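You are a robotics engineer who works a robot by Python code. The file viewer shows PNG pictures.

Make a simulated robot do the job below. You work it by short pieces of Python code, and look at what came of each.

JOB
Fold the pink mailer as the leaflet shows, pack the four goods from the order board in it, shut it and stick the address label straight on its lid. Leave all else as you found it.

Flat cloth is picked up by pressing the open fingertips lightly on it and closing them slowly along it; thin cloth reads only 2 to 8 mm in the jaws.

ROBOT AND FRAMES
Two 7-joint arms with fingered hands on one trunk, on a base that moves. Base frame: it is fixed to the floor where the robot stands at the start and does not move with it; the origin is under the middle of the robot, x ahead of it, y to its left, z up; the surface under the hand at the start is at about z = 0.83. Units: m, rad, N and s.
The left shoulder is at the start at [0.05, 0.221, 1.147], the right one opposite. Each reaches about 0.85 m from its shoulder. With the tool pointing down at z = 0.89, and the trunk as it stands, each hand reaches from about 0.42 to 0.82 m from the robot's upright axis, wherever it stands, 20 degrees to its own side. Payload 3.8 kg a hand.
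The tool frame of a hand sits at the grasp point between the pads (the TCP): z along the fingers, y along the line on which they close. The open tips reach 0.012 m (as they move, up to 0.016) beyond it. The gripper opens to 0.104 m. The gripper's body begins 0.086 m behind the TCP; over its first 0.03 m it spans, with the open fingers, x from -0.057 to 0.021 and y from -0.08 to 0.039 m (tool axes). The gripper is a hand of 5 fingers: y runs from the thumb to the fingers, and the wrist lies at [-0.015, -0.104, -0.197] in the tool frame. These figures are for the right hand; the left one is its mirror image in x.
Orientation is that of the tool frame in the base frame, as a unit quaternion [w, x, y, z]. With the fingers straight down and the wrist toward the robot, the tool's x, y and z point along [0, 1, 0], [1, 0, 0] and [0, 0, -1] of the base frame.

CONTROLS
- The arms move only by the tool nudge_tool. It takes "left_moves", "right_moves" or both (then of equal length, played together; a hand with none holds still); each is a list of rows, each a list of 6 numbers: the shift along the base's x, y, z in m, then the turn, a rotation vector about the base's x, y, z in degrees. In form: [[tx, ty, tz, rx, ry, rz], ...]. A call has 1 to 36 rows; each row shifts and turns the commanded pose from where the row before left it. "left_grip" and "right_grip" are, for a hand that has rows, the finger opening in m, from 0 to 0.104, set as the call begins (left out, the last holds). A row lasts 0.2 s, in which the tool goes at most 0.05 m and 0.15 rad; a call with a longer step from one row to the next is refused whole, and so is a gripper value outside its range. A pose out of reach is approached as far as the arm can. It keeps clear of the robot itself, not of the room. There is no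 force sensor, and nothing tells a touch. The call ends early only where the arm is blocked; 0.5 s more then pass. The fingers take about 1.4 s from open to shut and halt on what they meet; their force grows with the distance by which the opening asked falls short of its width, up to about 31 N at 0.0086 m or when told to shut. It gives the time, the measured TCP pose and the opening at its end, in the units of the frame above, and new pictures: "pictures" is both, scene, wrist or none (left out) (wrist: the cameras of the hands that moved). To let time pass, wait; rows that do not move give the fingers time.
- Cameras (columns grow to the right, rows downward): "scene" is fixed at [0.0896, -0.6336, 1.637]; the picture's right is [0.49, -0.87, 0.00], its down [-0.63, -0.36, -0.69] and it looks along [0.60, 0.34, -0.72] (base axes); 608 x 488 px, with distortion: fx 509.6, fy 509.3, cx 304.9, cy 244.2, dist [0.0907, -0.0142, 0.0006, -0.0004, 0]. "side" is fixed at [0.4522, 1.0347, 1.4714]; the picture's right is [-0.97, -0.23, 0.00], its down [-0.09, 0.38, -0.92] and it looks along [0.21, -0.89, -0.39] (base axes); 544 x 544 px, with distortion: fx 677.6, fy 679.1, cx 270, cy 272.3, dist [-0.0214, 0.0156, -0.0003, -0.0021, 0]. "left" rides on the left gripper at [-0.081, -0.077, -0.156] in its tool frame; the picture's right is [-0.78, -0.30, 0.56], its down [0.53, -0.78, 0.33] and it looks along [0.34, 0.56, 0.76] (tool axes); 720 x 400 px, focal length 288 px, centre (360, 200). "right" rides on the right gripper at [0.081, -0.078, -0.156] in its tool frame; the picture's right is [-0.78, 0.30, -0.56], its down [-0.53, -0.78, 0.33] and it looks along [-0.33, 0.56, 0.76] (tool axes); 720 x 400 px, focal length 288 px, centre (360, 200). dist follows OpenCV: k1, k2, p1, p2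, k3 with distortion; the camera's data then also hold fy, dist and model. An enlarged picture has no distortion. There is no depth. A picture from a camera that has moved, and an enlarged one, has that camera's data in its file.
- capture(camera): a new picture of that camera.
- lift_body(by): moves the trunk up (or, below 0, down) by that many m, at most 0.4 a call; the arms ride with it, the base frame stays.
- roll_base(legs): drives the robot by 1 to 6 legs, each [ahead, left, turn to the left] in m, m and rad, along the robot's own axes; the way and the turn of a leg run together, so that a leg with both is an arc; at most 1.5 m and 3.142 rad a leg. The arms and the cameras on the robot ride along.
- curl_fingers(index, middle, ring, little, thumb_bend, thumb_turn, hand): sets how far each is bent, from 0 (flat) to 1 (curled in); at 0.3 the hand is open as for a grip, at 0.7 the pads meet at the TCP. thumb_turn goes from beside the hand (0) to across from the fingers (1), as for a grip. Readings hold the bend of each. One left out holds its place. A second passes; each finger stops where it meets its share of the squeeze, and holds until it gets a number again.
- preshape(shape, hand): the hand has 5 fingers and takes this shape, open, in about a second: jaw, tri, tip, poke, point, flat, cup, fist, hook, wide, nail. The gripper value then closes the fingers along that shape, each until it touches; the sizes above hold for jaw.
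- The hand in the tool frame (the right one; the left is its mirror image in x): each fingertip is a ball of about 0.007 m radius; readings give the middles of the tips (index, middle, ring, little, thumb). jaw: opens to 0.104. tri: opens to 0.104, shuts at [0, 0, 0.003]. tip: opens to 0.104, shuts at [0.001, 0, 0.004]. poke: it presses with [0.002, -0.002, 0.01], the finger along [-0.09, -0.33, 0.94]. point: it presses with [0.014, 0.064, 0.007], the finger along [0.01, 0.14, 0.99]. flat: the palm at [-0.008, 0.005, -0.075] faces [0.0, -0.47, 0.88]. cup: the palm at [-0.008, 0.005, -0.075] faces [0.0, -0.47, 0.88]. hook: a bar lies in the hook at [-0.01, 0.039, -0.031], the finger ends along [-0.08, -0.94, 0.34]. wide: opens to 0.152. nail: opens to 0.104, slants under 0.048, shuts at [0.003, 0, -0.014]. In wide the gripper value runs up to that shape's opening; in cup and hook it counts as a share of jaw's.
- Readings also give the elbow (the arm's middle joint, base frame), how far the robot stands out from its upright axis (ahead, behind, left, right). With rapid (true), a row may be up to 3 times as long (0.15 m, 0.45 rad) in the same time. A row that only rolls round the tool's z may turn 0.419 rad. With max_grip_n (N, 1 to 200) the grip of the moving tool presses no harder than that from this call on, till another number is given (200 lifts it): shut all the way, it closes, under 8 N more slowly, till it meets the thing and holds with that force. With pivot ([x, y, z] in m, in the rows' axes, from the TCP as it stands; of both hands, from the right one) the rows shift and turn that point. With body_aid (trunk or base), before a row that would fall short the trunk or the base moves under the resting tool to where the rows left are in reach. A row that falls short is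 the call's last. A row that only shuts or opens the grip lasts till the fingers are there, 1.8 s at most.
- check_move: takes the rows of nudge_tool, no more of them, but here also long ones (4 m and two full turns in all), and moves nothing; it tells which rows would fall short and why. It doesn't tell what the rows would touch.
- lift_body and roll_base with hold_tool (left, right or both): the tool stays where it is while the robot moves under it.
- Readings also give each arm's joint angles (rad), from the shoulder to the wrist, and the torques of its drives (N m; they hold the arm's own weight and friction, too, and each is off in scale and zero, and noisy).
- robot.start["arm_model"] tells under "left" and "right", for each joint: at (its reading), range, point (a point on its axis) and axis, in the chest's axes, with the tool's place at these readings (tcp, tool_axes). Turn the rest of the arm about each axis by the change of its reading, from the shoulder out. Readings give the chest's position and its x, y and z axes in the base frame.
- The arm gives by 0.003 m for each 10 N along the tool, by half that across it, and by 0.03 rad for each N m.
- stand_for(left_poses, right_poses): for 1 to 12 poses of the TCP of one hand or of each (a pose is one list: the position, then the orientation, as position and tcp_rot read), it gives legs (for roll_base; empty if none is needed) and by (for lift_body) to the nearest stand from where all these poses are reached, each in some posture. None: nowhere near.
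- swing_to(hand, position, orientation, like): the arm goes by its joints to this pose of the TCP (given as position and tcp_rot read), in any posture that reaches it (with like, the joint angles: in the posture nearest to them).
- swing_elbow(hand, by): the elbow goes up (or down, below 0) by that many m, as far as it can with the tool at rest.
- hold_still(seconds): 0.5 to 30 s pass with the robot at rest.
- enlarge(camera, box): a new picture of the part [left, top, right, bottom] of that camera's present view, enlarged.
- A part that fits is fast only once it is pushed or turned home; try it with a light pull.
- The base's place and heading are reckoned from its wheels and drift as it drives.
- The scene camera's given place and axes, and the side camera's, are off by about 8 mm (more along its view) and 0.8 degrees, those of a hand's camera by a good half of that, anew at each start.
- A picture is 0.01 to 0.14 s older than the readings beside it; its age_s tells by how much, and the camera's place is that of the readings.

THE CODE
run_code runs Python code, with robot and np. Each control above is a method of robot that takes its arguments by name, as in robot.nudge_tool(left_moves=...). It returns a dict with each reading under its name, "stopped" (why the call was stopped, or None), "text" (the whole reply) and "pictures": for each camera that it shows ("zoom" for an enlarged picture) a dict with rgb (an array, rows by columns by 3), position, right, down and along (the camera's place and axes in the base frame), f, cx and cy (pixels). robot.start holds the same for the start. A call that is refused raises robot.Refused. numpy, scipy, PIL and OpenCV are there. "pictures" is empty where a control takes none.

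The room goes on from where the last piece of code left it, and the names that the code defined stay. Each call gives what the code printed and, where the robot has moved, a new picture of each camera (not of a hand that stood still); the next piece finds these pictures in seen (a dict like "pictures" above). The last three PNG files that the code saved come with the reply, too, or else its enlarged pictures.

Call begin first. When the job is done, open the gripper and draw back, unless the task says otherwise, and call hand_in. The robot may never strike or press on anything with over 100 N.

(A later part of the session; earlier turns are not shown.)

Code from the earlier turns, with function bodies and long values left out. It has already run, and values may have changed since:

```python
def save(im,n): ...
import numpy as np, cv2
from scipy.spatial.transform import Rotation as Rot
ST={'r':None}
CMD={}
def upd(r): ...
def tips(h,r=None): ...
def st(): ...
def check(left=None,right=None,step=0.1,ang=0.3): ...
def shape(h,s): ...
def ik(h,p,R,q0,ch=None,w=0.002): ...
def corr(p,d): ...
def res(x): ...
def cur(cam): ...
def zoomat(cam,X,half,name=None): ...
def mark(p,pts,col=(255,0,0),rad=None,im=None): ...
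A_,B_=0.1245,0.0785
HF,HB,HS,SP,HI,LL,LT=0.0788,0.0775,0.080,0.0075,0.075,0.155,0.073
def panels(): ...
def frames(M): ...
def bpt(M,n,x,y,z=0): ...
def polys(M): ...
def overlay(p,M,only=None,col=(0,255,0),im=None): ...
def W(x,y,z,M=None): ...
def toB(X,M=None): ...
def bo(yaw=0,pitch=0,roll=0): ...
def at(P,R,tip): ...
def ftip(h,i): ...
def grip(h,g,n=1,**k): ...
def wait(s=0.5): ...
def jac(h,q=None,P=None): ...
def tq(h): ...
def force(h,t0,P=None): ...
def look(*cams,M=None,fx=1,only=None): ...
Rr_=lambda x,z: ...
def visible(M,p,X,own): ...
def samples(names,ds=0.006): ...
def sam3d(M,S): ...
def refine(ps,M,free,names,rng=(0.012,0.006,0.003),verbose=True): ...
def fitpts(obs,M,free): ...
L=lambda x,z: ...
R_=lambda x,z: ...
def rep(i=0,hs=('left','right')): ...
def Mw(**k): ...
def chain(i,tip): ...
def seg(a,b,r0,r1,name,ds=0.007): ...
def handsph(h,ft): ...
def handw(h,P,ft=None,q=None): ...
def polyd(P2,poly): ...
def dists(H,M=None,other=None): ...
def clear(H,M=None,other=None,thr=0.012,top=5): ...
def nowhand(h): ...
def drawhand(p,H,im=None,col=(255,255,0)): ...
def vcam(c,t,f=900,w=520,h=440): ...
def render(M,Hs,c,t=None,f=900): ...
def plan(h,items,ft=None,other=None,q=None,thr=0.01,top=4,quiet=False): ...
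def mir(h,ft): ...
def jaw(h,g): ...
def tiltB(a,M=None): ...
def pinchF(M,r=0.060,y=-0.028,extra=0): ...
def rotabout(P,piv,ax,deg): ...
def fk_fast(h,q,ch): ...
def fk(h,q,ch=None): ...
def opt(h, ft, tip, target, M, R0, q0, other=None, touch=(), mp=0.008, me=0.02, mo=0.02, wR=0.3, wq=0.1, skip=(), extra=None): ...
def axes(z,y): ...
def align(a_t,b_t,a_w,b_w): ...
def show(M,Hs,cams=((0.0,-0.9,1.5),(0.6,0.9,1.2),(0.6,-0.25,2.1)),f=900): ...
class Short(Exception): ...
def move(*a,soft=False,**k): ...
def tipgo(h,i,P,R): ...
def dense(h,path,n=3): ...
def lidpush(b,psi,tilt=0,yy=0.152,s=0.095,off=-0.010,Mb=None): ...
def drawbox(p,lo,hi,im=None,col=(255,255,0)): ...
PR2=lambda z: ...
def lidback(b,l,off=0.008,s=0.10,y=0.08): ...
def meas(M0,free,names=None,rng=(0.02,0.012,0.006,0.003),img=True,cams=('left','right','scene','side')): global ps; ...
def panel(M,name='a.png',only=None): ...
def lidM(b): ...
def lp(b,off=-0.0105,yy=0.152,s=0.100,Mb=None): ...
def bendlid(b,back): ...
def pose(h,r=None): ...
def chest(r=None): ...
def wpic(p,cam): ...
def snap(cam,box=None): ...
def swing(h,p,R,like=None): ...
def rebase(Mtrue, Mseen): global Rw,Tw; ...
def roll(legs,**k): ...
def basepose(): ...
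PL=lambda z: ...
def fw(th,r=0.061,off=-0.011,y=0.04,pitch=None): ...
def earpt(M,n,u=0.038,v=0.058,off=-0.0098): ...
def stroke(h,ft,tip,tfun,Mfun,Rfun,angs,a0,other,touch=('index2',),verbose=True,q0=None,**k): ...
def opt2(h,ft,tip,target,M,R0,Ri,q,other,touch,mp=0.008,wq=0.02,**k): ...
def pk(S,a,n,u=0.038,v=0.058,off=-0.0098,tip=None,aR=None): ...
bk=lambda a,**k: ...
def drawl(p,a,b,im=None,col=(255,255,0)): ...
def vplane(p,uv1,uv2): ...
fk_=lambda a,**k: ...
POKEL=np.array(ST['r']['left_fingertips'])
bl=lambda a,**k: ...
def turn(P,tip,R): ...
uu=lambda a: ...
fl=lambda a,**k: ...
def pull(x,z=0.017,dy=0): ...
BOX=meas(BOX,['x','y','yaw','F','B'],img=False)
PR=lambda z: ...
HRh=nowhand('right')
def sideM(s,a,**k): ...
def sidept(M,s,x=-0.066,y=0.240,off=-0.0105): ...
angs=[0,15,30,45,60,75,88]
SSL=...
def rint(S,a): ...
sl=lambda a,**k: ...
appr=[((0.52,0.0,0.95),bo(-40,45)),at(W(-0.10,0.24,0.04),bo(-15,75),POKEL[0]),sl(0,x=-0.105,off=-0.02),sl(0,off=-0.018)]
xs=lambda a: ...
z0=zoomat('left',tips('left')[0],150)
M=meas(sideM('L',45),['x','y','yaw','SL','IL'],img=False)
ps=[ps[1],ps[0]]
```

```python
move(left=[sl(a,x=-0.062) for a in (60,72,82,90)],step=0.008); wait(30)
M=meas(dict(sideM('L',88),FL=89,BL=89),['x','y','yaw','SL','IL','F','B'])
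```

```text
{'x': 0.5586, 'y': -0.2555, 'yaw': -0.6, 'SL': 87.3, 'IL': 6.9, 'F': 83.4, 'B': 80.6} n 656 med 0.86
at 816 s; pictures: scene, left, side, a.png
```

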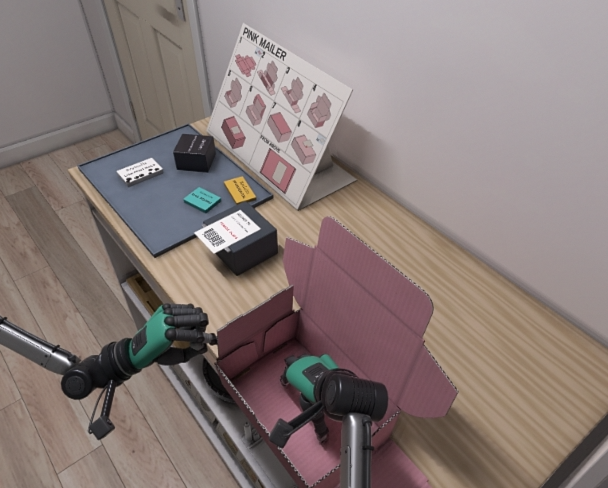

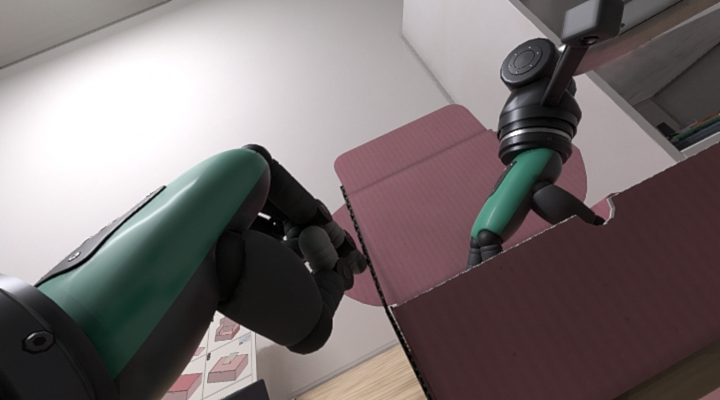

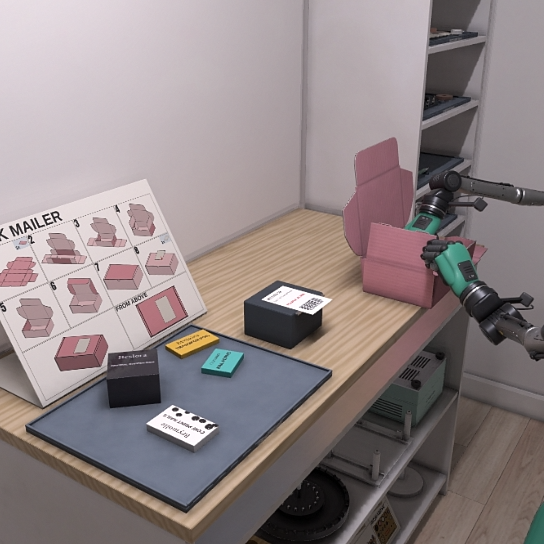

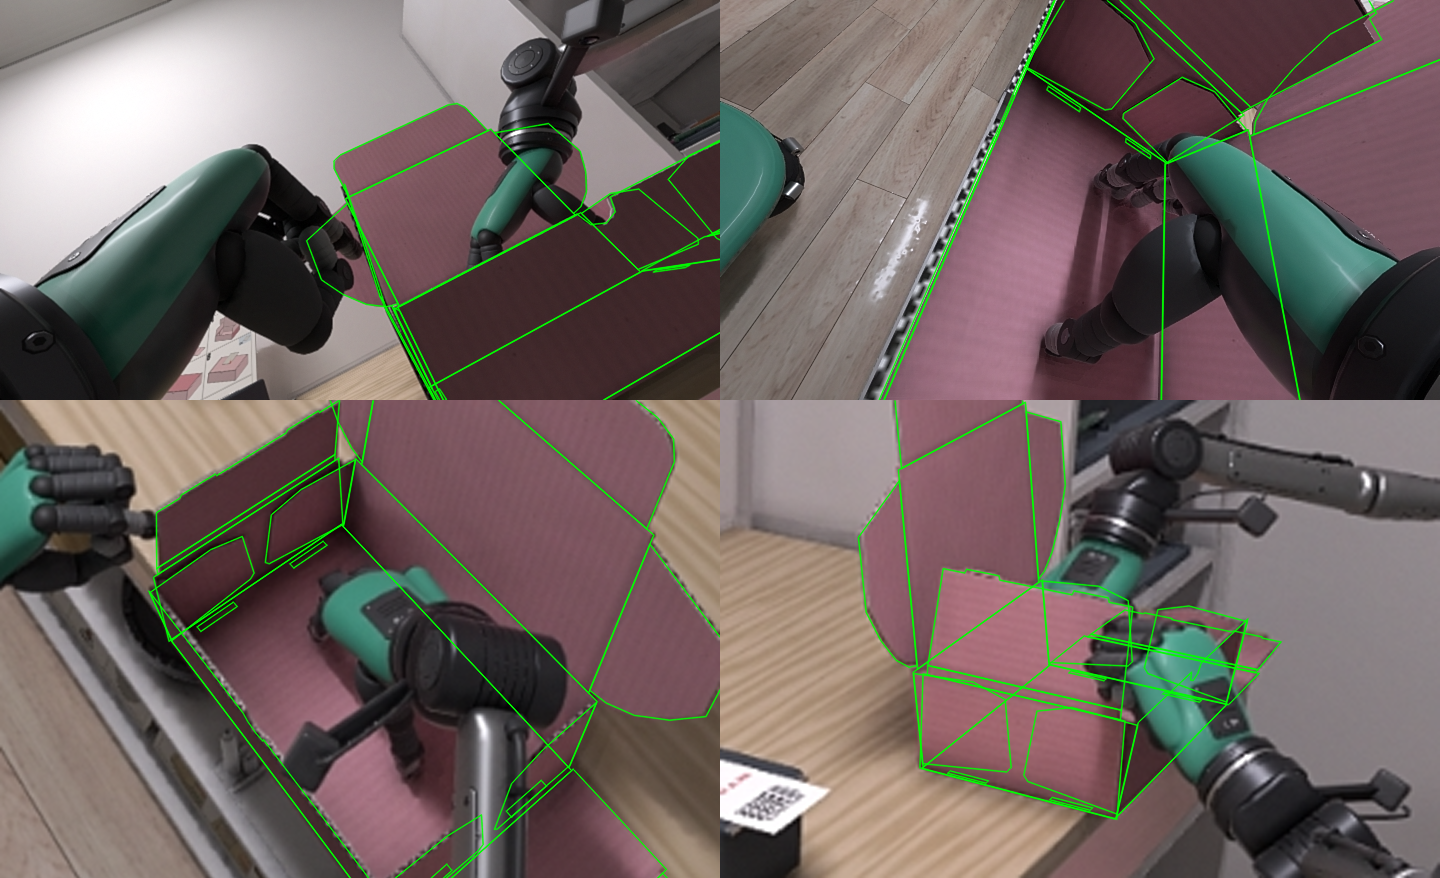

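```python
move(left=[sl(a,x=-0.062) for a in (80,66,52)],step=0.012)
P=CMD['left']; move(left=[(P[0]+np.array([-0.03,0.01,0.01]),P[1]),((0.46,0.02,1.0),bo(-35,50)),((0.50,0.02,1.04),bo(-50,20))],step=0.02)
move(right=PR(0.02),step=0.008); move(right=[PR(0.13),((0.52,-0.43,0.98),bo(55,25))])
shape('left','jaw'); shape('right','poke'); grip('left',0.104); wait()
POKE=np.array(ST['r']['right_fingertips'])
BOX=meas(Mw(SL=68,PL=0,IL=1),['x','y','yaw','SL','IL','F','B','FR','BR'],img=False); ps=ps[:2]; panel(BOX)
PL=lambda z:(W(0.0,-0.03,z),bo(-66))
o=plan('left',[(i,P,BOX) for i,P in enumerate(dense('left',[PL(0.20),PL(0.011)],3))],other=nowhand('right'),thr=0.03,top=14); HLh=o[-1][1]
SSR=stroke('right',POKE,POKE[0],lambda M:sidept(M,'R',x=-0.0695 if M['SR']<10 else -0.062),lambda a:sideM('R',a),lambda a:bo(np.interp(a,[0,90],[5,25]),np.interp(a,[0,90],[100,75])),angs,45,HLh,mp=0.007,q0=np.array([0.3,0.4,-0.3,1.8,0.0,0.8,0.3]))
sr=lambda a,**k: at(sidept(sideM('R',a),'R',**k),rint(SSR,a),POKE[0])
appr=[((0.50,-0.49,0.95),bo(40,45)),at(W(-0.10,-0.24,0.04),bo(15,75),POKE[0]),sr(0,x=-0.105,off=-0.02),sr(0,x=-0.071,off=-0.018)]
plan('right',[(i,P,BOX) for i,P in enumerate(dense('right',appr,1))],other=HLh,thr=0.025,top=5)
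r=check(right=appr+[sr(a) for a in angs],step=0.05,ang=0.2)
```

```text
{'x': 0.5573, 'y': -0.2554, 'yaw': -0.8, 'SL': 64.6, 'IL': 8.9, 'F': 83.5, 'B': 80.4, 'FR': 86.6, 'BR': 88.3} n 1125 med 0.86
0 e0 j2:0.03 elb [0.15 0.13 1.32] 
1 e0 j2:0.03 elb [0.22 0.12 1.28] 
2 e28 j2:0.03 elb [0.31 0.11 1.16] 
3 e24 j2:0.03 elb [0.31 0.11 1.15] 
4 e26 j1:0.03 elb [0.31 0.11 1.14] L/little2:24 B/little2:26
5 e37 j1:0.03 elb [0.31 0.11 1.14] base/middle2:-1 base/index2:1 table/middle2:2 base/thumb2:2 table/index2:4 base/ring2:4 table/thumb2:4 table/ring2:6 B/little2:14 base/little2:21 B/ring2:24 table/little2:24 L/little1:27
0 [-0.07  0.15 -0.01  1.55  0.1   1.15  0.07] dR2 IR/index2:-0 table/index2:10
15 [-0.01  0.22 -0.03  1.54  0.11  1.2   0.17] dR11 IR/index2:0
30 [-0.08  0.3  -0.03  1.74  0.12  0.99  0.25] dR11 IR/index2:1
45 [-0.13  0.37 -0.03  1.92  0.14  0.78  0.31] dR10 IR/index2:1
60 [-0.17  0.43 -0.03  2.08  0.15  0.55  0.34] dR8 IR/index2:1
75 [-0.17  0.46 -0.06  2.22  0.14  0.31  0.33] dR4 IR/index2:1
88 [-0.14  0.45 -0.1   2.3   0.11  0.12  0.3 ] dR0 IR/index2:1 IR/thumb1:15
0 e0 j4:0.32 elb [ 0.05 -0.69  0.89] 
1 e0 j2:0.11 elb [-0.04 -0.4   0.83] 
2 e0 j2:0.03 elb [ 0.01 -0.38  0.82] 
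3 e0 j2:0.06 elb [ 0.04 -0.39  0.81] IR/index2:7 table/index2:11 PR/index2:24
right hand would fall short: row 8, 10, 11 (row 8: the arm would meet the robot's body; short by 0.014 m and 0.122 rad; another posture of the arm reaches the last pose; with body_aid the robot looks for a place from which the rows are in reach)
right fingertips at the last pose, as now bent (base frame): [[0.328, -0.536, 0.952], [0.279, -0.55, 0.961], [0.271, -0.566, 0.958], [0.265, -0.579, 0.959], [0.284, -0.534, 0.959]]
at 838 s; pictures: scene, right, left, side, a.png
```

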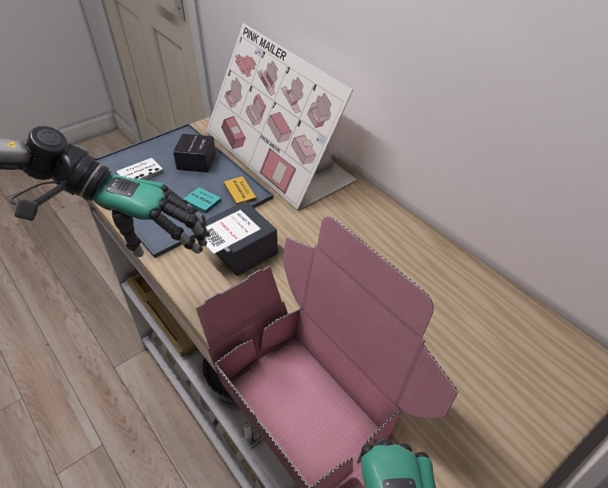

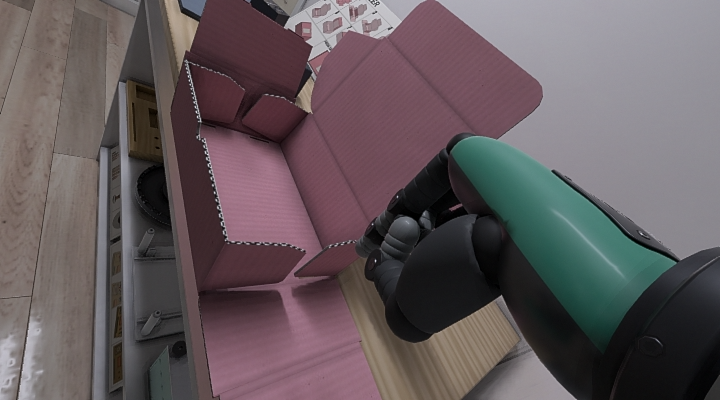

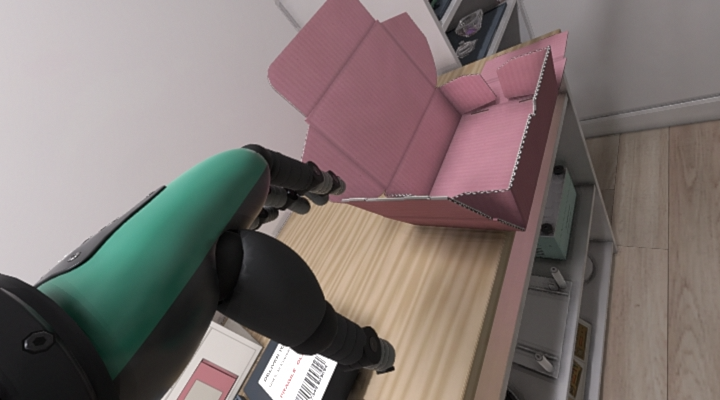

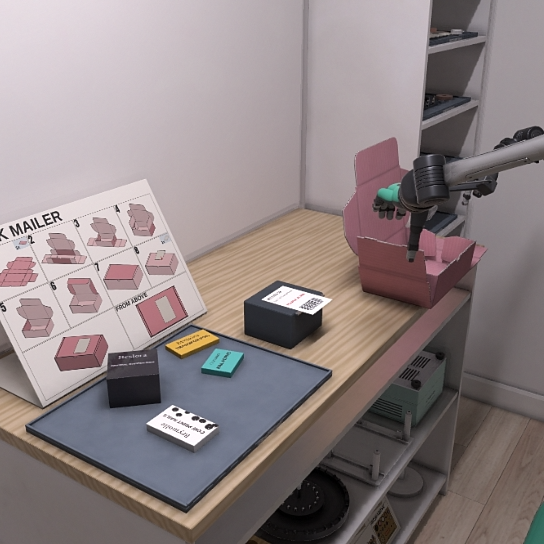

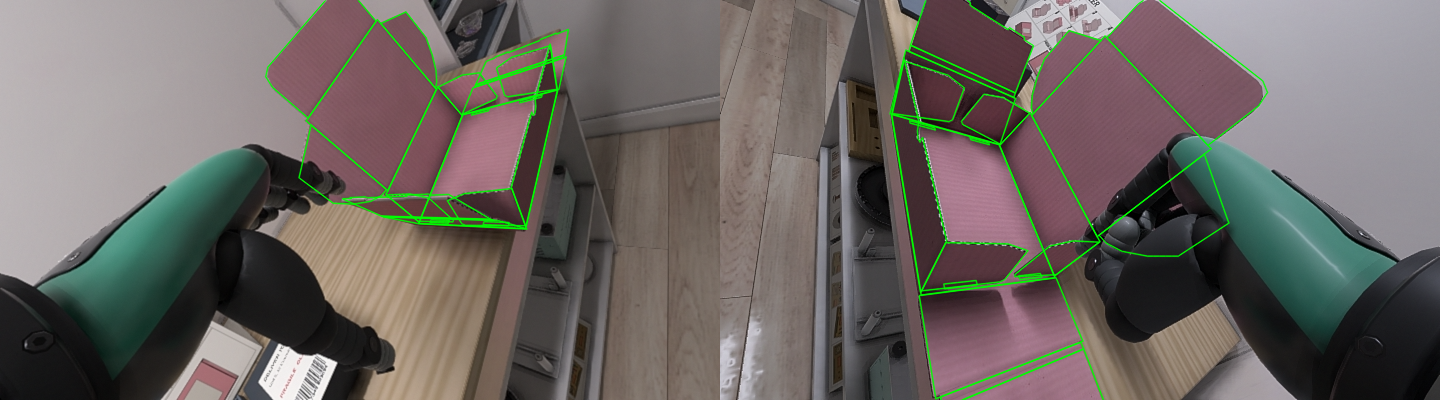

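```python
st()
upd(robot.lift_body(by=0.05,hold_tool='both'))
upd(robot.swing_elbow(hand='left',by=-0.2)); upd(robot.swing_elbow(hand='right',by=0.12)); st()
o=plan('left',[(i,P,BOX) for i,P in enumerate(dense('left',[PL(0.20),PL(0.011)],3))],other=nowhand('right'),thr=0.03,top=4); HLh=o[-1][1]
r=check(right=appr+[sr(a) for a in angs],step=0.05,ang=0.2)
```

```text
left p [0.4979 0.0201 1.0402] err [-2.1  0.1  0.2] [ 0.   0.2 -0.3] gap 0.0963 q [0.171, 2.44, -0.225, 1.906, 0.422, 0.737, 1.545] elb [0.1  0.15 1.31]
right p [ 0.5212 -0.4314  0.982 ] err [ 1.2 -1.4  2. ] [-0.5  0.1 -0.1] gap 0.0 q [0.946, 1.178, -0.532, 1.998, 1.752, -0.885, -0.387] elb [ 0.16 -0.75  1.01]
t 833.8 chest [ 0.02  -0.258  1.099] base [-0.0967, -0.2378, -0.356]
left p [0.4982 0.0198 1.0407] err [-1.8 -0.2  0.7] [ 0.  -0.  -0.3] gap 0.0963 q [-0.55, 1.656, 0.81, 1.885, -0.878, 0.817, 2.41] elb [0.09 0.25 1.16]
right p [ 0.5223 -0.4296  0.9831] err [2.3 0.4 3.1] [-0.1 -0.4 -0.2] gap 0.0 q [2.046, 1.279, -1.998, 1.937, 2.281, -0.454, -0.77] elb [ 0.15 -0.75  1.16]
t 847.8 chest [ 0.003 -0.258  1.144] base [-0.0967, -0.2378, -0.356]
0 e0 j7:0.45 elb [0.17 0.22 1.23] 
1 e0 j2:0.16 elb [0.24 0.14 1.27] 
2 e32 j1:0.03 elb [0.29 0.11 1.21] 
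3 e35 j1:0.03 elb [0.29 0.11 1.21] 
4 e46 j1:0.03 elb [0.29 0.11 1.2 ] L/little2:24 B/little2:26
5 e66 j1:0.03 elb [0.29 0.11 1.2 ] base/middle2:-1 base/index2:1 table/middle2:2 base/thumb2:2
every row is in reach
right fingertips at the last pose, as now bent (base frame): [[0.328, -0.535, 0.952], [0.279, -0.549, 0.96], [0.271, -0.566, 0.958], [0.265, -0.578, 0.958], [0.284, -0.534, 0.959]]
at 849 s; pictures: scene, side
```

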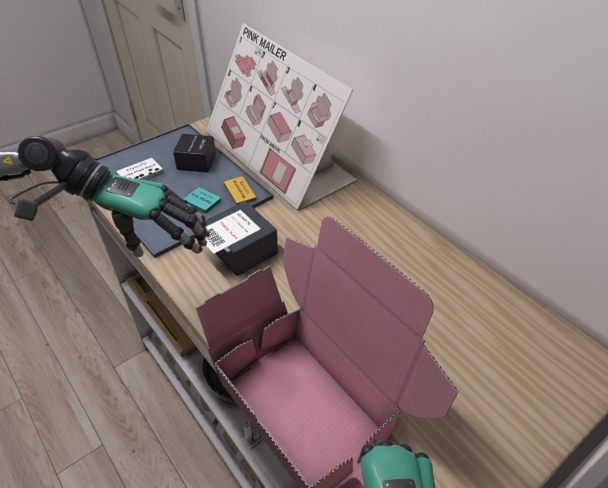

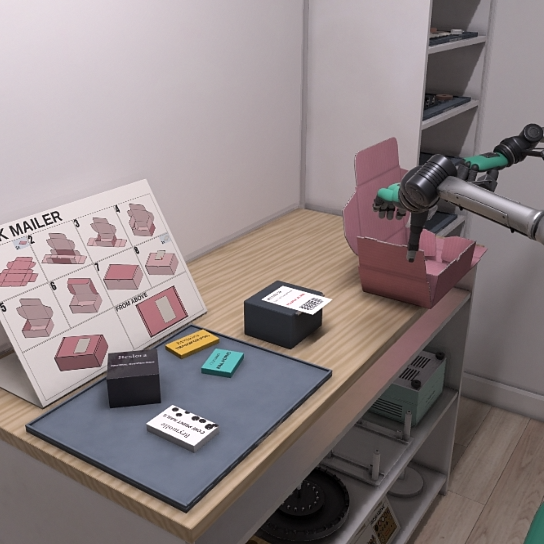

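```python
QN=np.array([1.3,1.1,-1.0,1.8,1.7,-1.1,-0.3])
def renorm(h,p=None,R=None,like=QN):
    p=CMD[h][0] if p is None else np.array(p); R=CMD[h][1] if R is None else R
    q,e=ik(h,p,R,like); assert e<0.002,e
    swing(h,p,R,like=q); print(h,ST['r'][h+'_joint angles'])
move(left=((0.50,0.15,1.10),bo(-25,25)))
renorm('left')
move(left=((0.52,0.0,1.06),bo(-55,10)))
o=plan('left',[(i,P,BOX) for i,P in enumerate(dense('left',[PL(0.20),PL(0.011)],3))],other=nowhand('right'),thr=0.03,top=14); HLh=o[-1][1]
```

```text
left [1.337, 1.758, -0.967, 1.859, 2.101, -0.747, -0.447]
0 e0 j6:0.77 elb [0.23 0.19 1.11] 
1 e0 j6:0.75 elb [0.28 0.13 1.12] 
2 e0 j6:0.74 elb [0.32 0.05 1.13] 
3 e0 j2:0.83 elb [0.32 0.06 1.1 ] 
4 e0 j2:0.84 elb [0.31 0.06 1.07] L/little2:24 B/little2:26
5 e0 j2:0.83 elb [0.3  0.06 1.05] base/middle2:-1 base/index2:1 table/middle2:2 base/thumb2:2 table/index2:4 base/ring2:4 table/thumb2:4 table/ring2:6 B/little2:14 base/little2:21 B/ring2:24 table/little2:24 L/little1:27
at 860 s; pictures: scene, left, side
```

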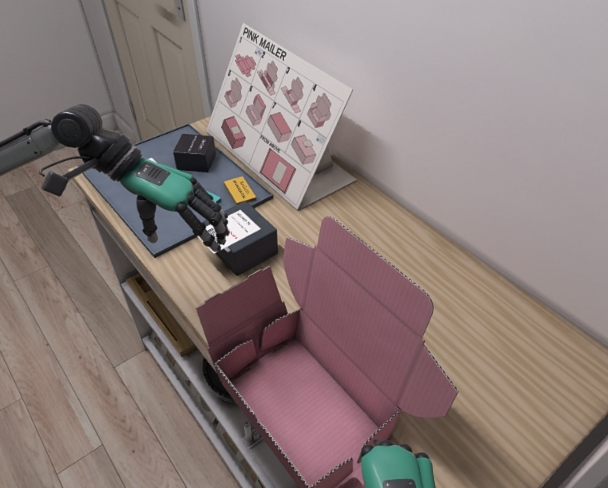

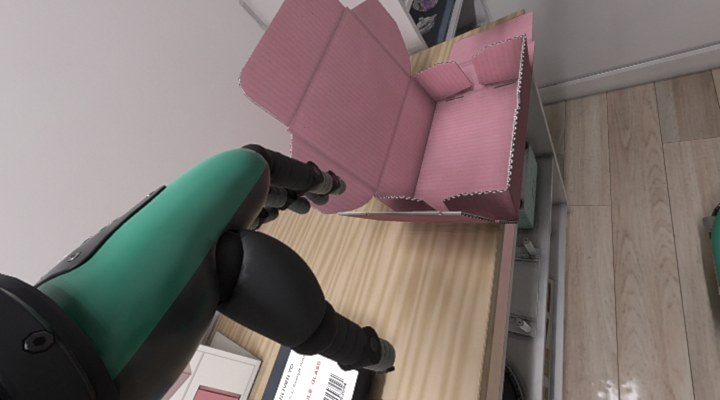

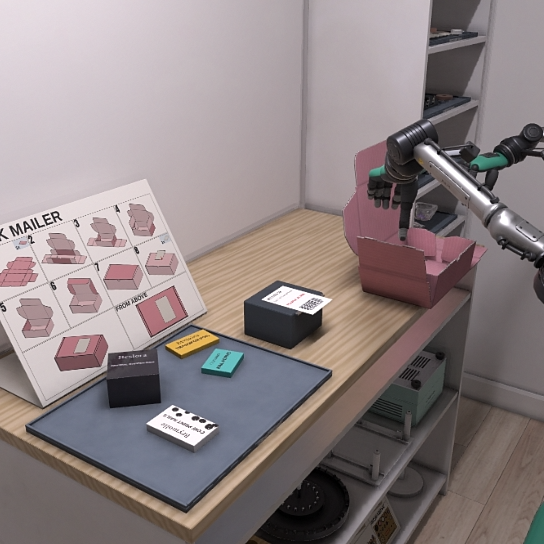

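```python
PL=lambda z:(W(-0.004,-0.012,z),bo(-74))
o=plan('left',[(z,PL(z),BOX) for z in (0.1,0.011)],thr=0.02,top=14); HLh=o[-1][1]
xs=lambda a: np.interp(a,[8,20],[-0.067,-0.062])
appr[3]=sr(0,x=-0.067,off=-0.018)
move(right=appr[:3],step=0.025)
move(left=[PL(0.20),PL(0.02)],step=0.025); move(left=PL(-0.001),step=0.005)
move(right=appr[3],step=0.008)
move(right=[sr(a,x=xs(a)) for a in (0,8,14,20,30,45)],step=0.008)
M=meas(sideM('R',44),['x','y','yaw','SR','IR'],img=False)
assert abs(M['SR']-44)<6
move(right=[sr(a,x=-0.062) for a in (60,72,82,90)],step=0.008); wait(30)
M=meas(dict(sideM('R',88),FR=89,BR=89),['x','y','yaw','SR','IR','F','B'],img=False); ps=ps[:2]; panel(M)
```

```text
0.1 e0 j6:0.85 elb [0.31 0.07 1.08] 
0.011 e0 j2:0.85 elb [0.3  0.06 1.04] base/middle2:-1 base/index2:1 table/middle2:2 base/thumb2:2 table/index2:4 base/ring2:4 table/thumb2:4 table/ring2:6
{'x': 0.5582, 'y': -0.2559, 'yaw': -0.5, 'SR': 43.3, 'IR': 6.2} n 782 med 0.89
{'x': 0.5583, 'y': -0.2549, 'yaw': -0.6, 'SR': 86.8, 'IR': 7.9, 'F': 83.6, 'B': 80.5} n 773 med 0.93
at 921 s; pictures: scene, right, left, side, a.png
```

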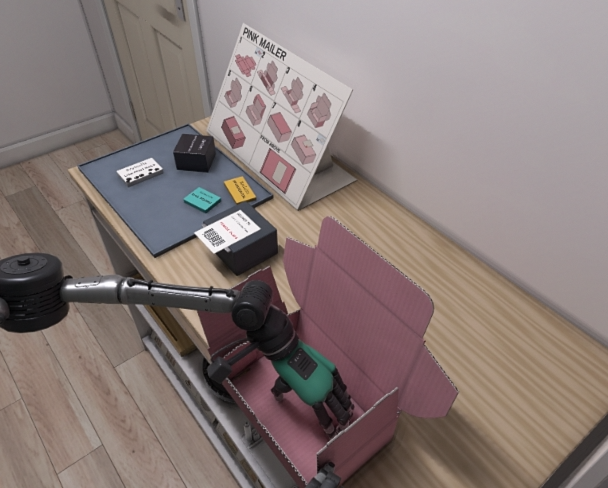

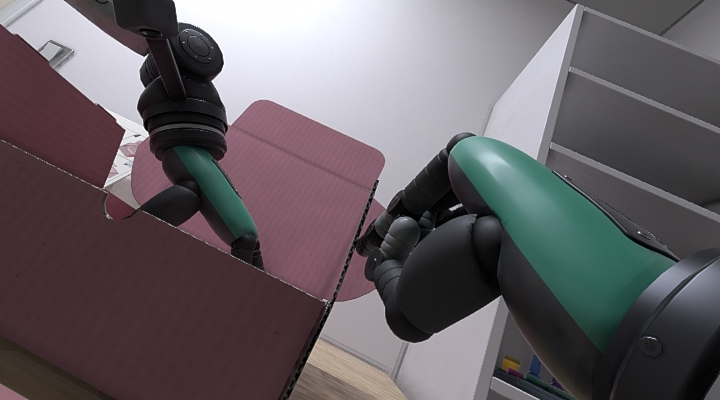

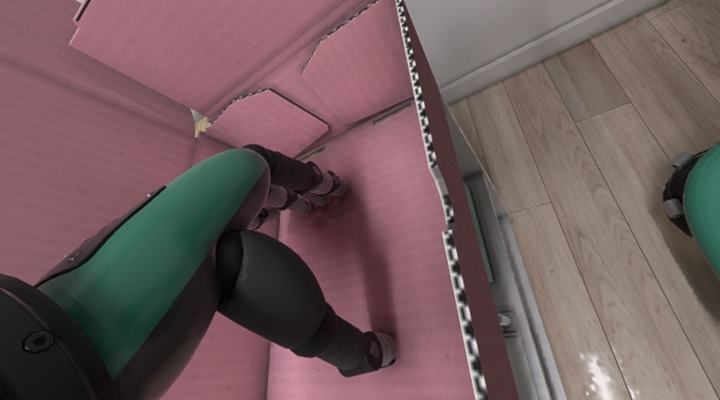

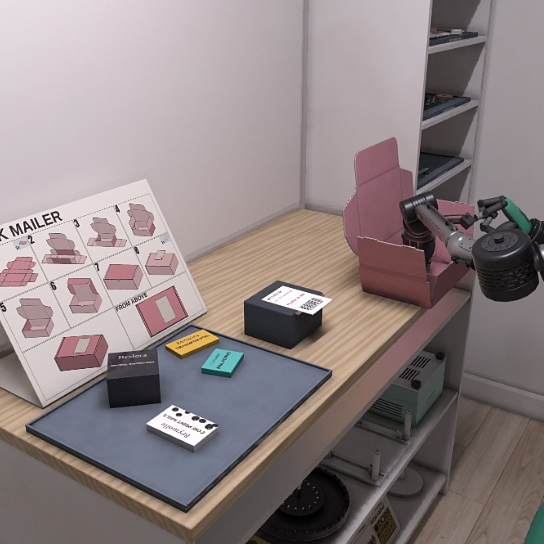

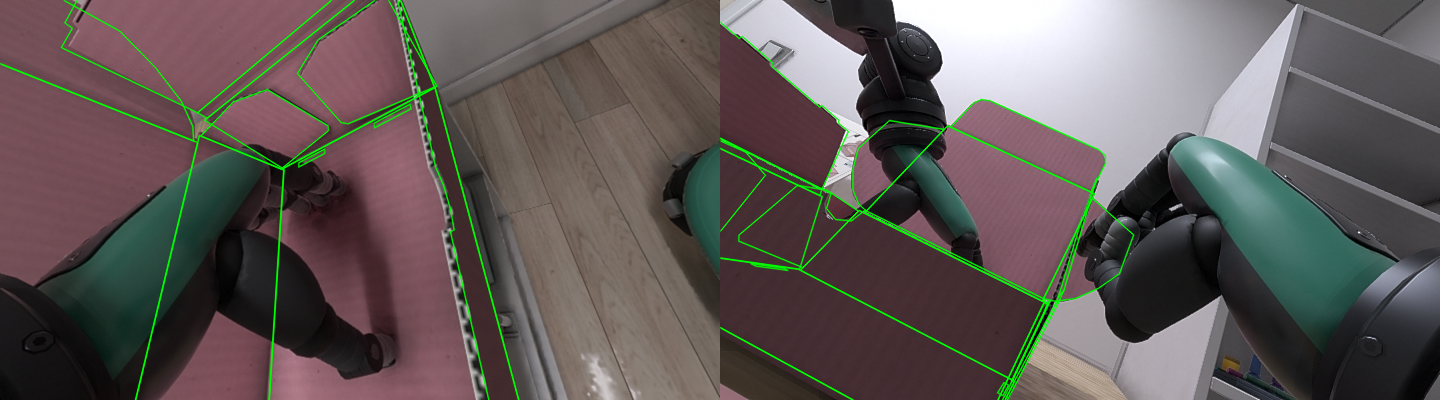

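```python
BOX=dict(M,SR=65,PR=0,IR=8,FR=87,BR=88)
move(right=[sr(a,x=-0.062) for a in (80,66,52)],step=0.012)
P=CMD['right']; move(right=[(P[0]+np.array([-0.02,-0.02,0.0]),P[1]),((0.48,-0.53,0.96),bo(45,55)),((0.53,-0.55,0.98),bo(75,50))],step=0.02); st()
shape('right','jaw'); grip('right',0.064)
move(left=PL(0.02),step=0.008); grip('left',0.05); wait()
PL2=lambda z:(W(-0.008,0.05,z),bo(-72))
o=plan('left',[(z,PL2(z),BOX) for z in (0.02,0.011)],thr=0.025,top=14); HLh=o[-1][1]
def rollM(s,g,S=89.5):
    t=g+180-S; p=min(90,t*0.55); return Mw(**{'S'+s:S,'P'+s:p,'I'+s:t-p,'F'+s:89.5,'B'+s:89.5})
def rollpose(s,g,S=89.5,rho=0.055,dth=-0.0095,x=-0.008,M=None):
    sg=1 if s=='L' else -1; M=M or rollM(s,g,S)
    f=toB(bpt(M,'I'+s,0,sg*(A_+HS+SP+rho),-0.0098)); df,zf=A_-sg*f[1],f[2]
    pit=np.interp(g,[-110,-90,-60,-30,-15,0,15,30,45,60,75,90],[58,55,47,43,35,27,21,16,11,6,2,0])
    sep=0.079 if g<=-20 else (df-dth)/np.cos(np.radians(pit))
    R=bo(-90*sg,pit); return at(W(x,f[1],zf),R,np.array([0,sep/2,0.004])),sep-0.0147,M
GS=[-90,-75,-60,-45,-30,-15,0,15,30,45,60,75,90]
q=np.array(ST['r']['right_joint angles'])
for g in GS:
    P,gp,Mg=rollpose('R',g); print('g%.3f'%gp,end=' '); q=plan('right',[(g,P,Mg)],ft=jaw('right',gp),other=HLh,q=q,thr=0.02,top=7)[0][0]
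P,gp,Mg=rollpose('R',0); save(show(Mg,[HLh,handw('right',P,jaw('right',gp))],cams=((-0.6,-0.25,1.1),(0.0,-0.9,1.5),(0.56,-0.25,2.1)),f=1100),'a.png')
```

```text
left p [ 0.5547 -0.269   0.8432] err [ 1.5 -1.6 11.2] [-1.2 -0.9  0.2] gap 0.0932 q [1.323, 0.457, -1.283, 1.349, 1.529, -0.997, -0.555] elb [0.3  0.06 1.04]
right p [ 0.5279 -0.5518  0.9789] err [-2.1 -1.8 -1.1] [-0.  -0.  -0.3] gap 0.0 q [0.707, 0.89, -0.244, 1.225, 2.384, -1.435, -1.407] elb [ 0.16 -0.7   0.99]
t 928.3 chest [ 0.002 -0.259  1.145] base [-0.0967, -0.2378, -0.356]
0.02 e0 j6:0.96 elb [0.28 0.11 1.05] base/thumb2:8 base/index2:9 base/middle2:10 table/thumb2:11 table/index2:11 table/middle2:12 base/ring2:13 table/ring2:15 base/little2:24
0.011 e0 j6:0.98 elb [0.28 0.11 1.04] base/thumb2:-1 base/index2:-0 base/middle2:1 table/thumb2:2 table/index2:2 table/middle2:3 base/ring2:4 table/ring2:6 base/little2:15 table/little2:18 IL/j6:20 IL/wrist:23
g0.064 -90 e0 j6:0.47 elb [ 0.23 -0.62  0.97] IR/middle2:0 IR/index2:1 IR/ring2:3 IR/little2:17
g0.064 -75 e0 j6:0.52 elb [ 0.23 -0.63  0.97] IR/middle2:0 IR/index2:1 IR/ring2:4 IR/little2:19
g0.064 -60 e0 j6:0.56 elb [ 0.23 -0.63  0.98] IR/middle2:0 IR/index2:1 IR/ring2:4
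g0.064 -45 e0 j6:0.59 elb [ 0.24 -0.63  0.98] IR/middle2:0 IR/index2:1 IR/ring2:4 SR/thumb2:12 PR/thumb2:12 FR/thumb2:16 IR/thumb2:17
g0.064 -30 e0 j6:0.62 elb [ 0.24 -0.62  0.98] IR/middle2:0 IR/index2:1 SR/thumb2:2 IR/ring2:4 FR/thumb2:5 PR/thumb2:7 IR/thumb2:15
g0.064 -15 e0 j6:0.65 elb [ 0.24 -0.63  0.99] SR/thumb2:-0 IR/middle2:0 IR/index2:1 FR/thumb2:3 IR/ring2:4 PR/thumb2:9 BR/thumb2:15
g0.063 0 e0 j6:0.66 elb [ 0.25 -0.63  0.99] SR/thumb2:0 IR/middle2:0 IR/index2:1 FR/thumb2:3 IR/ring2:4 PR/thumb2:13 BR/thumb2:14
g0.061 15 e0 j6:0.66 elb [ 0.25 -0.63  1.  ] SR/thumb2:-0 IR/middle2:-0 IR/index2:0 FR/thumb2:2 IR/ring2:4 BR/thumb2:13 PR/thumb1:15
g0.056 30 e0 j6:0.65 elb [ 0.26 -0.62  1.  ] SR/thumb2:-0 IR/middle2:-0 IR/index2:0 FR/thumb2:2 IR/ring2:3 BR/thumb2:12 PR/thumb1:14
g0.048 45 e0 j6:0.65 elb [ 0.26 -0.62  1.01] SR/thumb2:-1 IR/middle2:-0 IR/index2:0 FR/thumb2:2 IR/ring2:3 BR/thumb2:11 IR/little2:11
g0.038 60 e0 j6:0.63 elb [ 0.26 -0.62  1.01] SR/thumb2:-1 IR/middle2:-0 IR/index2:0 FR/thumb2:2 IR/ring2:2 IR/little2:9 PR/thumb1:10
g0.025 75 e0 j6:0.62 elb [ 0.27 -0.62  1.02] SR/thumb2:-1 IR/middle2:-0 IR/index2:-0 FR/thumb2:1 IR/ring2:2 IR/little2:6 PR/thumb1:9
g0.011 90 e0 j6:0.61 elb [ 0.27 -0.62  1.02] SR/thumb2:-1 IR/index2:-0 IR/middle2:-0 IR/ring2:1 FR/thumb2:1 IR/little2:2 PR/little1:7
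at 936 s; pictures: scene, right, left, side, a.png
```

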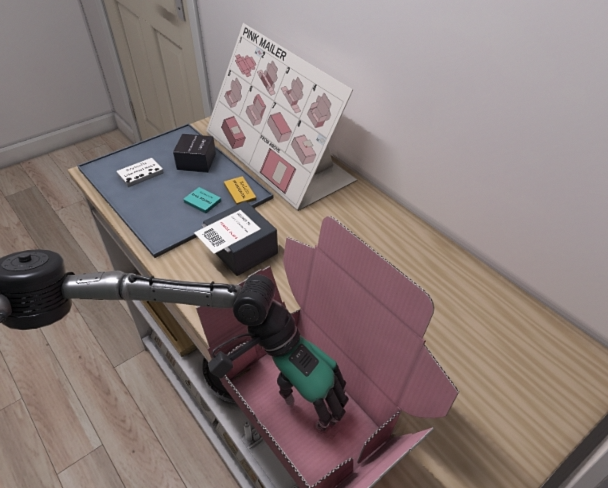

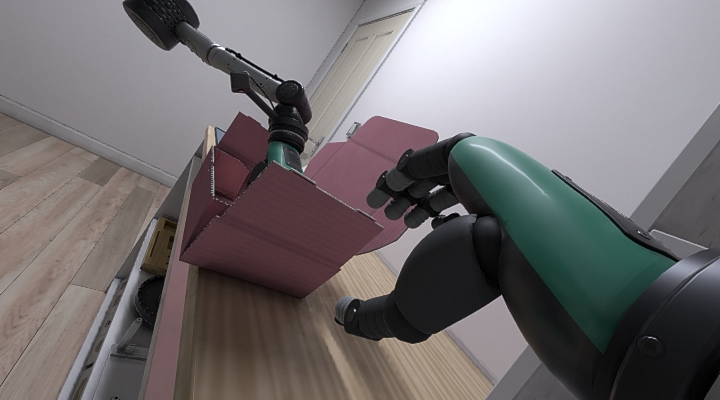

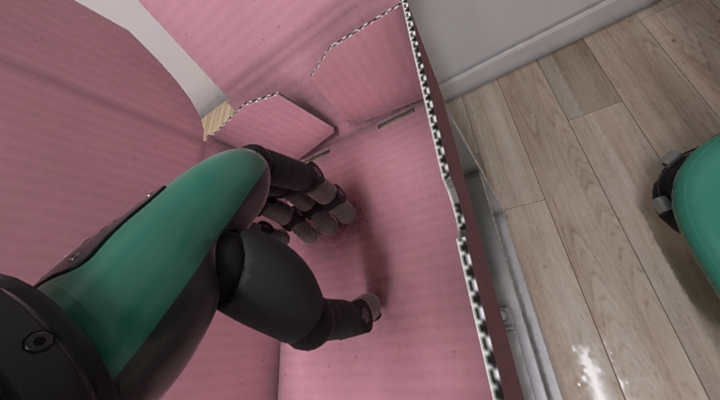

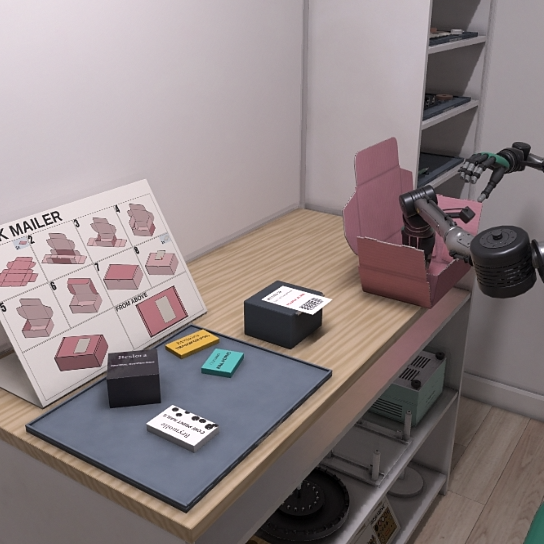

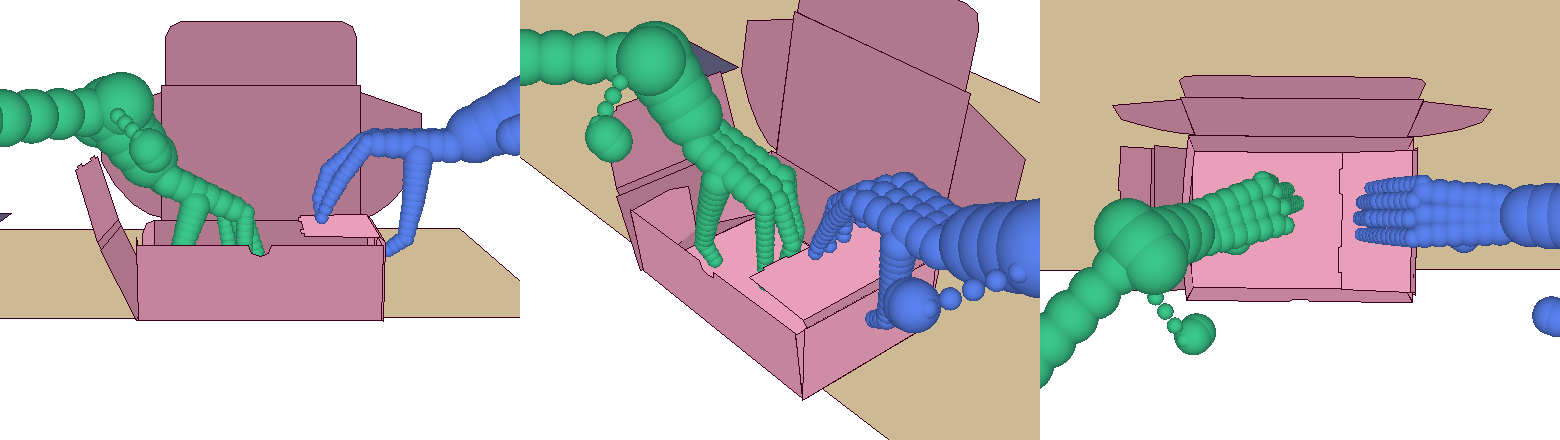

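```python
PL2=lambda z:(W(-0.008,0.04,z),bo(-72))
move(left=PL2(0.02),step=0.015); move(left=PL2(-0.003),step=0.005)
def pre(s,S,p,off=-0.0098):
    sg=1 if s=='L' else -1; Mq=Mw(**{'S'+s:S,'P'+s:p/2,'I'+s:p/2}); f=toB(bpt(Mq,'I'+s,0,sg*(A_+HS+SP+0.055),off))
    return at(W(-0.008,f[1],f[2]),bo(-90*sg,57),np.array([0,0.0395,0.004]))
seq=[pre('R',65,8,-0.035),pre('R',65,8),pre('R',78,10),pre('R',88,16)]
plan('right',[(i,P,BOX) for i,P in enumerate(dense('right',seq[:2],2))],thr=0.02)
move(right=seq[0],step=0.02); wait(); t0={h:tq(h) for h in ('left','right')}
move(right=seq[1:]+[rollpose('R',g)[0] for g in (-60,-45,-30,-15)],step=0.007,ang=0.06); rep(1)
M=meas(rollM('R',-15),['x','y','yaw','SR','PR','IR','B','F'],rng=(0.008,0.005,0.003))
```

```text
0 e0 j6:0.41 elb [ 0.2  -0.67  0.99] 
1 e0 j6:0.22 elb [ 0.25 -0.62  1.  ] 
2 e0 j6:0.27 elb [ 0.24 -0.63  0.99] IR/index2:13 IR/middle2:13 IR/ring2:14
3 e0 j6:0.31 elb [ 0.24 -0.63  0.99] IR/index2:0 IR/middle2:0 IR/ring2:2 IR/little2:9
left err [ 1.4 -1.  15.1] tip [14.5 12.2  9.1] F [-3.8  3.9  2.8]
right err [ 0.  -1.6  1.6] tip [  2.5 -71.8 110.4] F [ 2.3 -0.8  0.3]
{'x': 0.5595, 'y': -0.2574, 'yaw': -0.3, 'SR': 90.5, 'PR': 70.4, 'IR': -2.1, 'B': 80.8, 'F': 82.7} n 638 med 0.87
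at 947 s; pictures: scene, right, left, side, a.png
```

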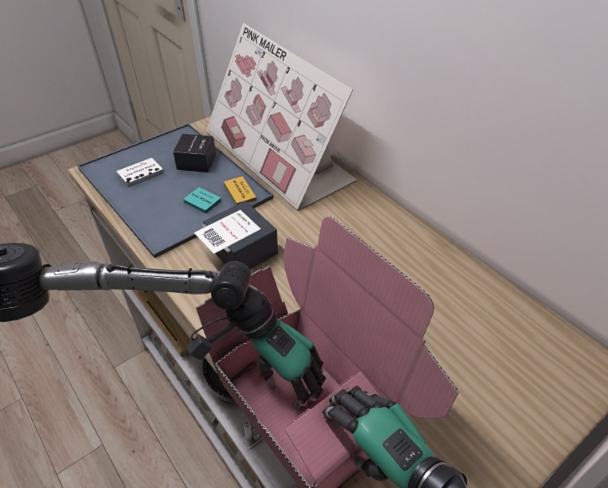

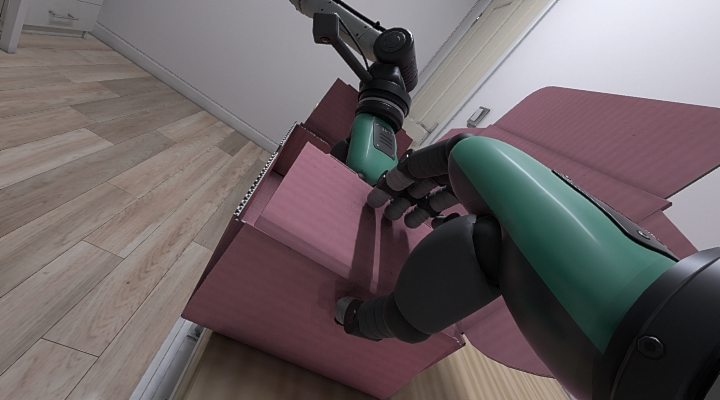

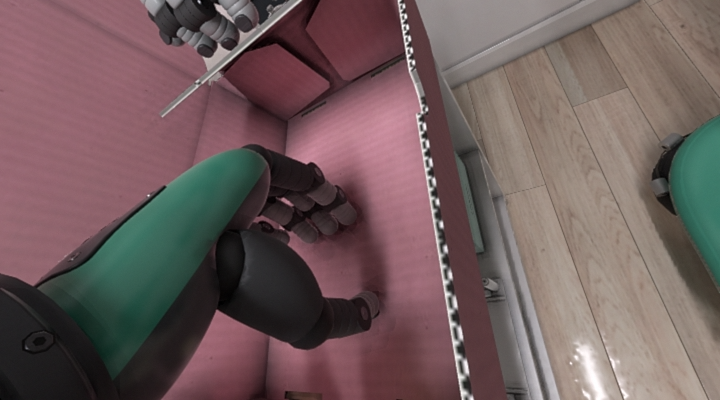

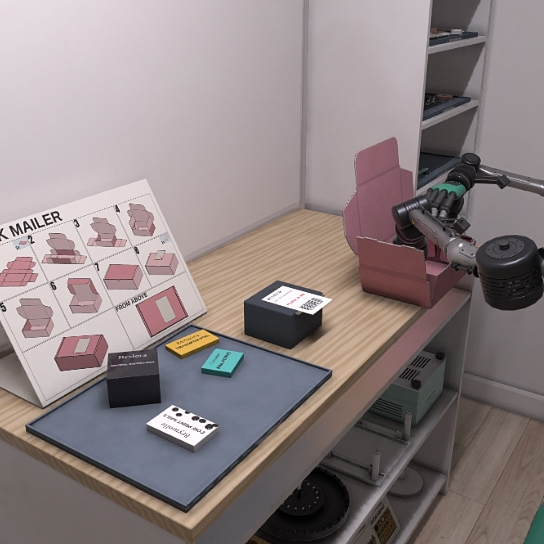

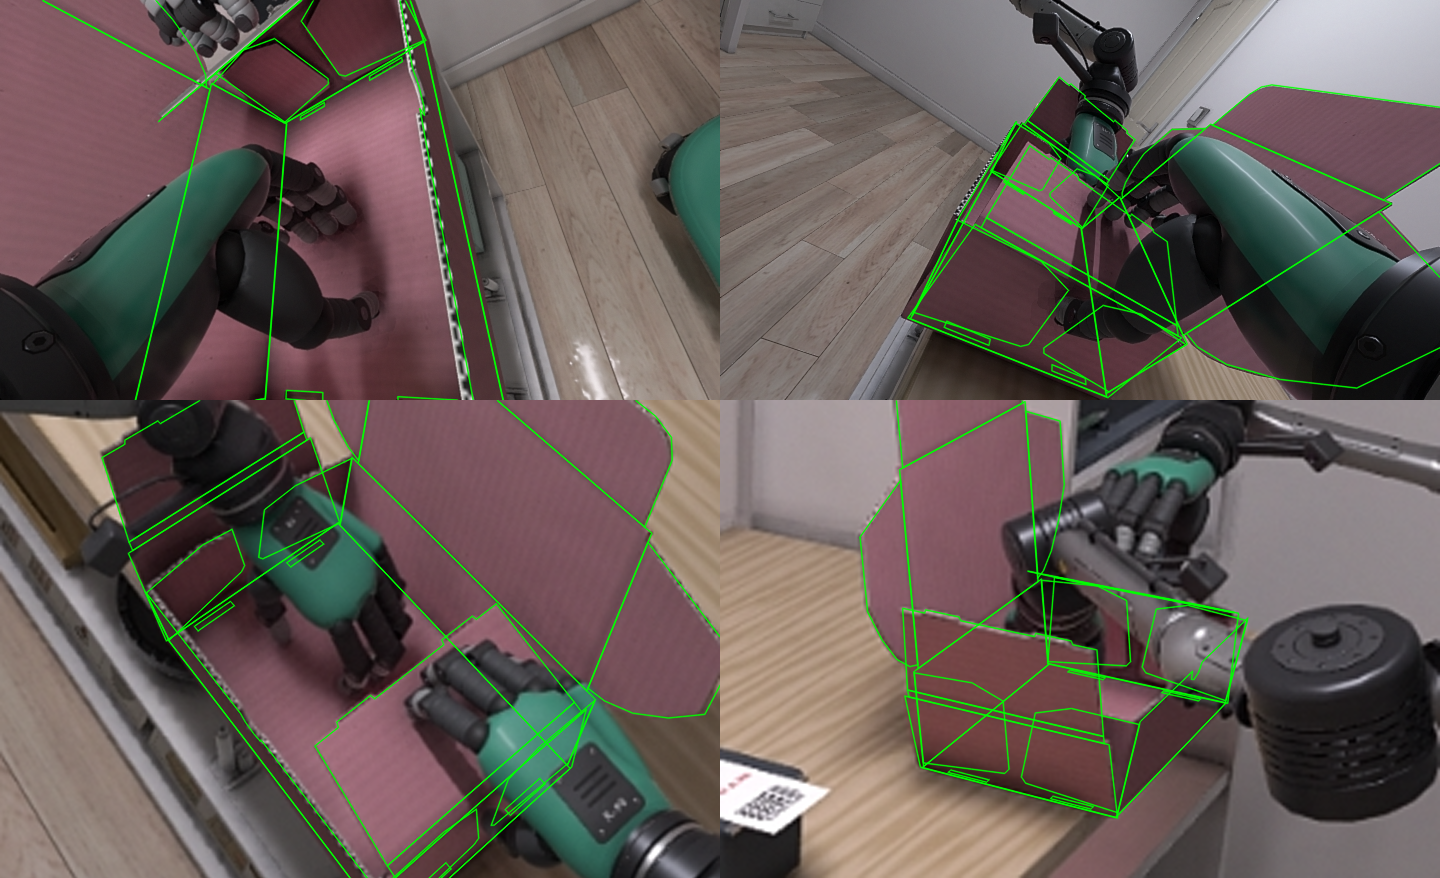

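```python
def rollstep(h,s,g,gp=None,**k):
    P,g0,Mg=rollpose(s,g,**k); gp=g0 if gp is None else gp
    move(**{h:P,h[0]+'g':gp},step=0.008,ang=0.06); T=toB(tips(h))*1000
    print(g,'gap',ST['r'][h+'_finger_gap'],'idx',T[0].round(),'mid',T[1].round(),'thumb',T[4].round(),'err',((pose(h)[0]-CMD[h][0])*1000).round(1))
move(right=rollpose('R',0)[0],step=0.007,ang=0.06)
rollstep('right','R',15,0.0605); rollstep('right','R',30); rollstep('right','R',45)
M=meas(rollM('R',43),['SR','PR','IR','B','F'],rng=(0.008,0.005,0.003),img=False); ps=ps[:2]; panel(M)
```

```text
15 gap 0.0603 idx [-13. -66.  82.] mid [  4. -66.  82.] thumb [  -7. -137.   56.] err [ 1.3 -1.9  3. ]
30 gap 0.0561 idx [-13. -68.  66.] mid [  4. -68.  65.] thumb [  -6. -137.   47.] err [ 1.3 -1.6  1.6]
45 gap 0.0457 idx [-12. -75.  54.] mid [  5. -75.  54.] thumb [  -5. -136.   42.] err [ 3.  -2.7  3.5]
{'SR': 86.2, 'PR': 120.6, 'IR': 9.6, 'B': 83.0, 'F': 84.7} n 593 med 1.01
at 951 s; pictures: scene, right, side, a.png
```

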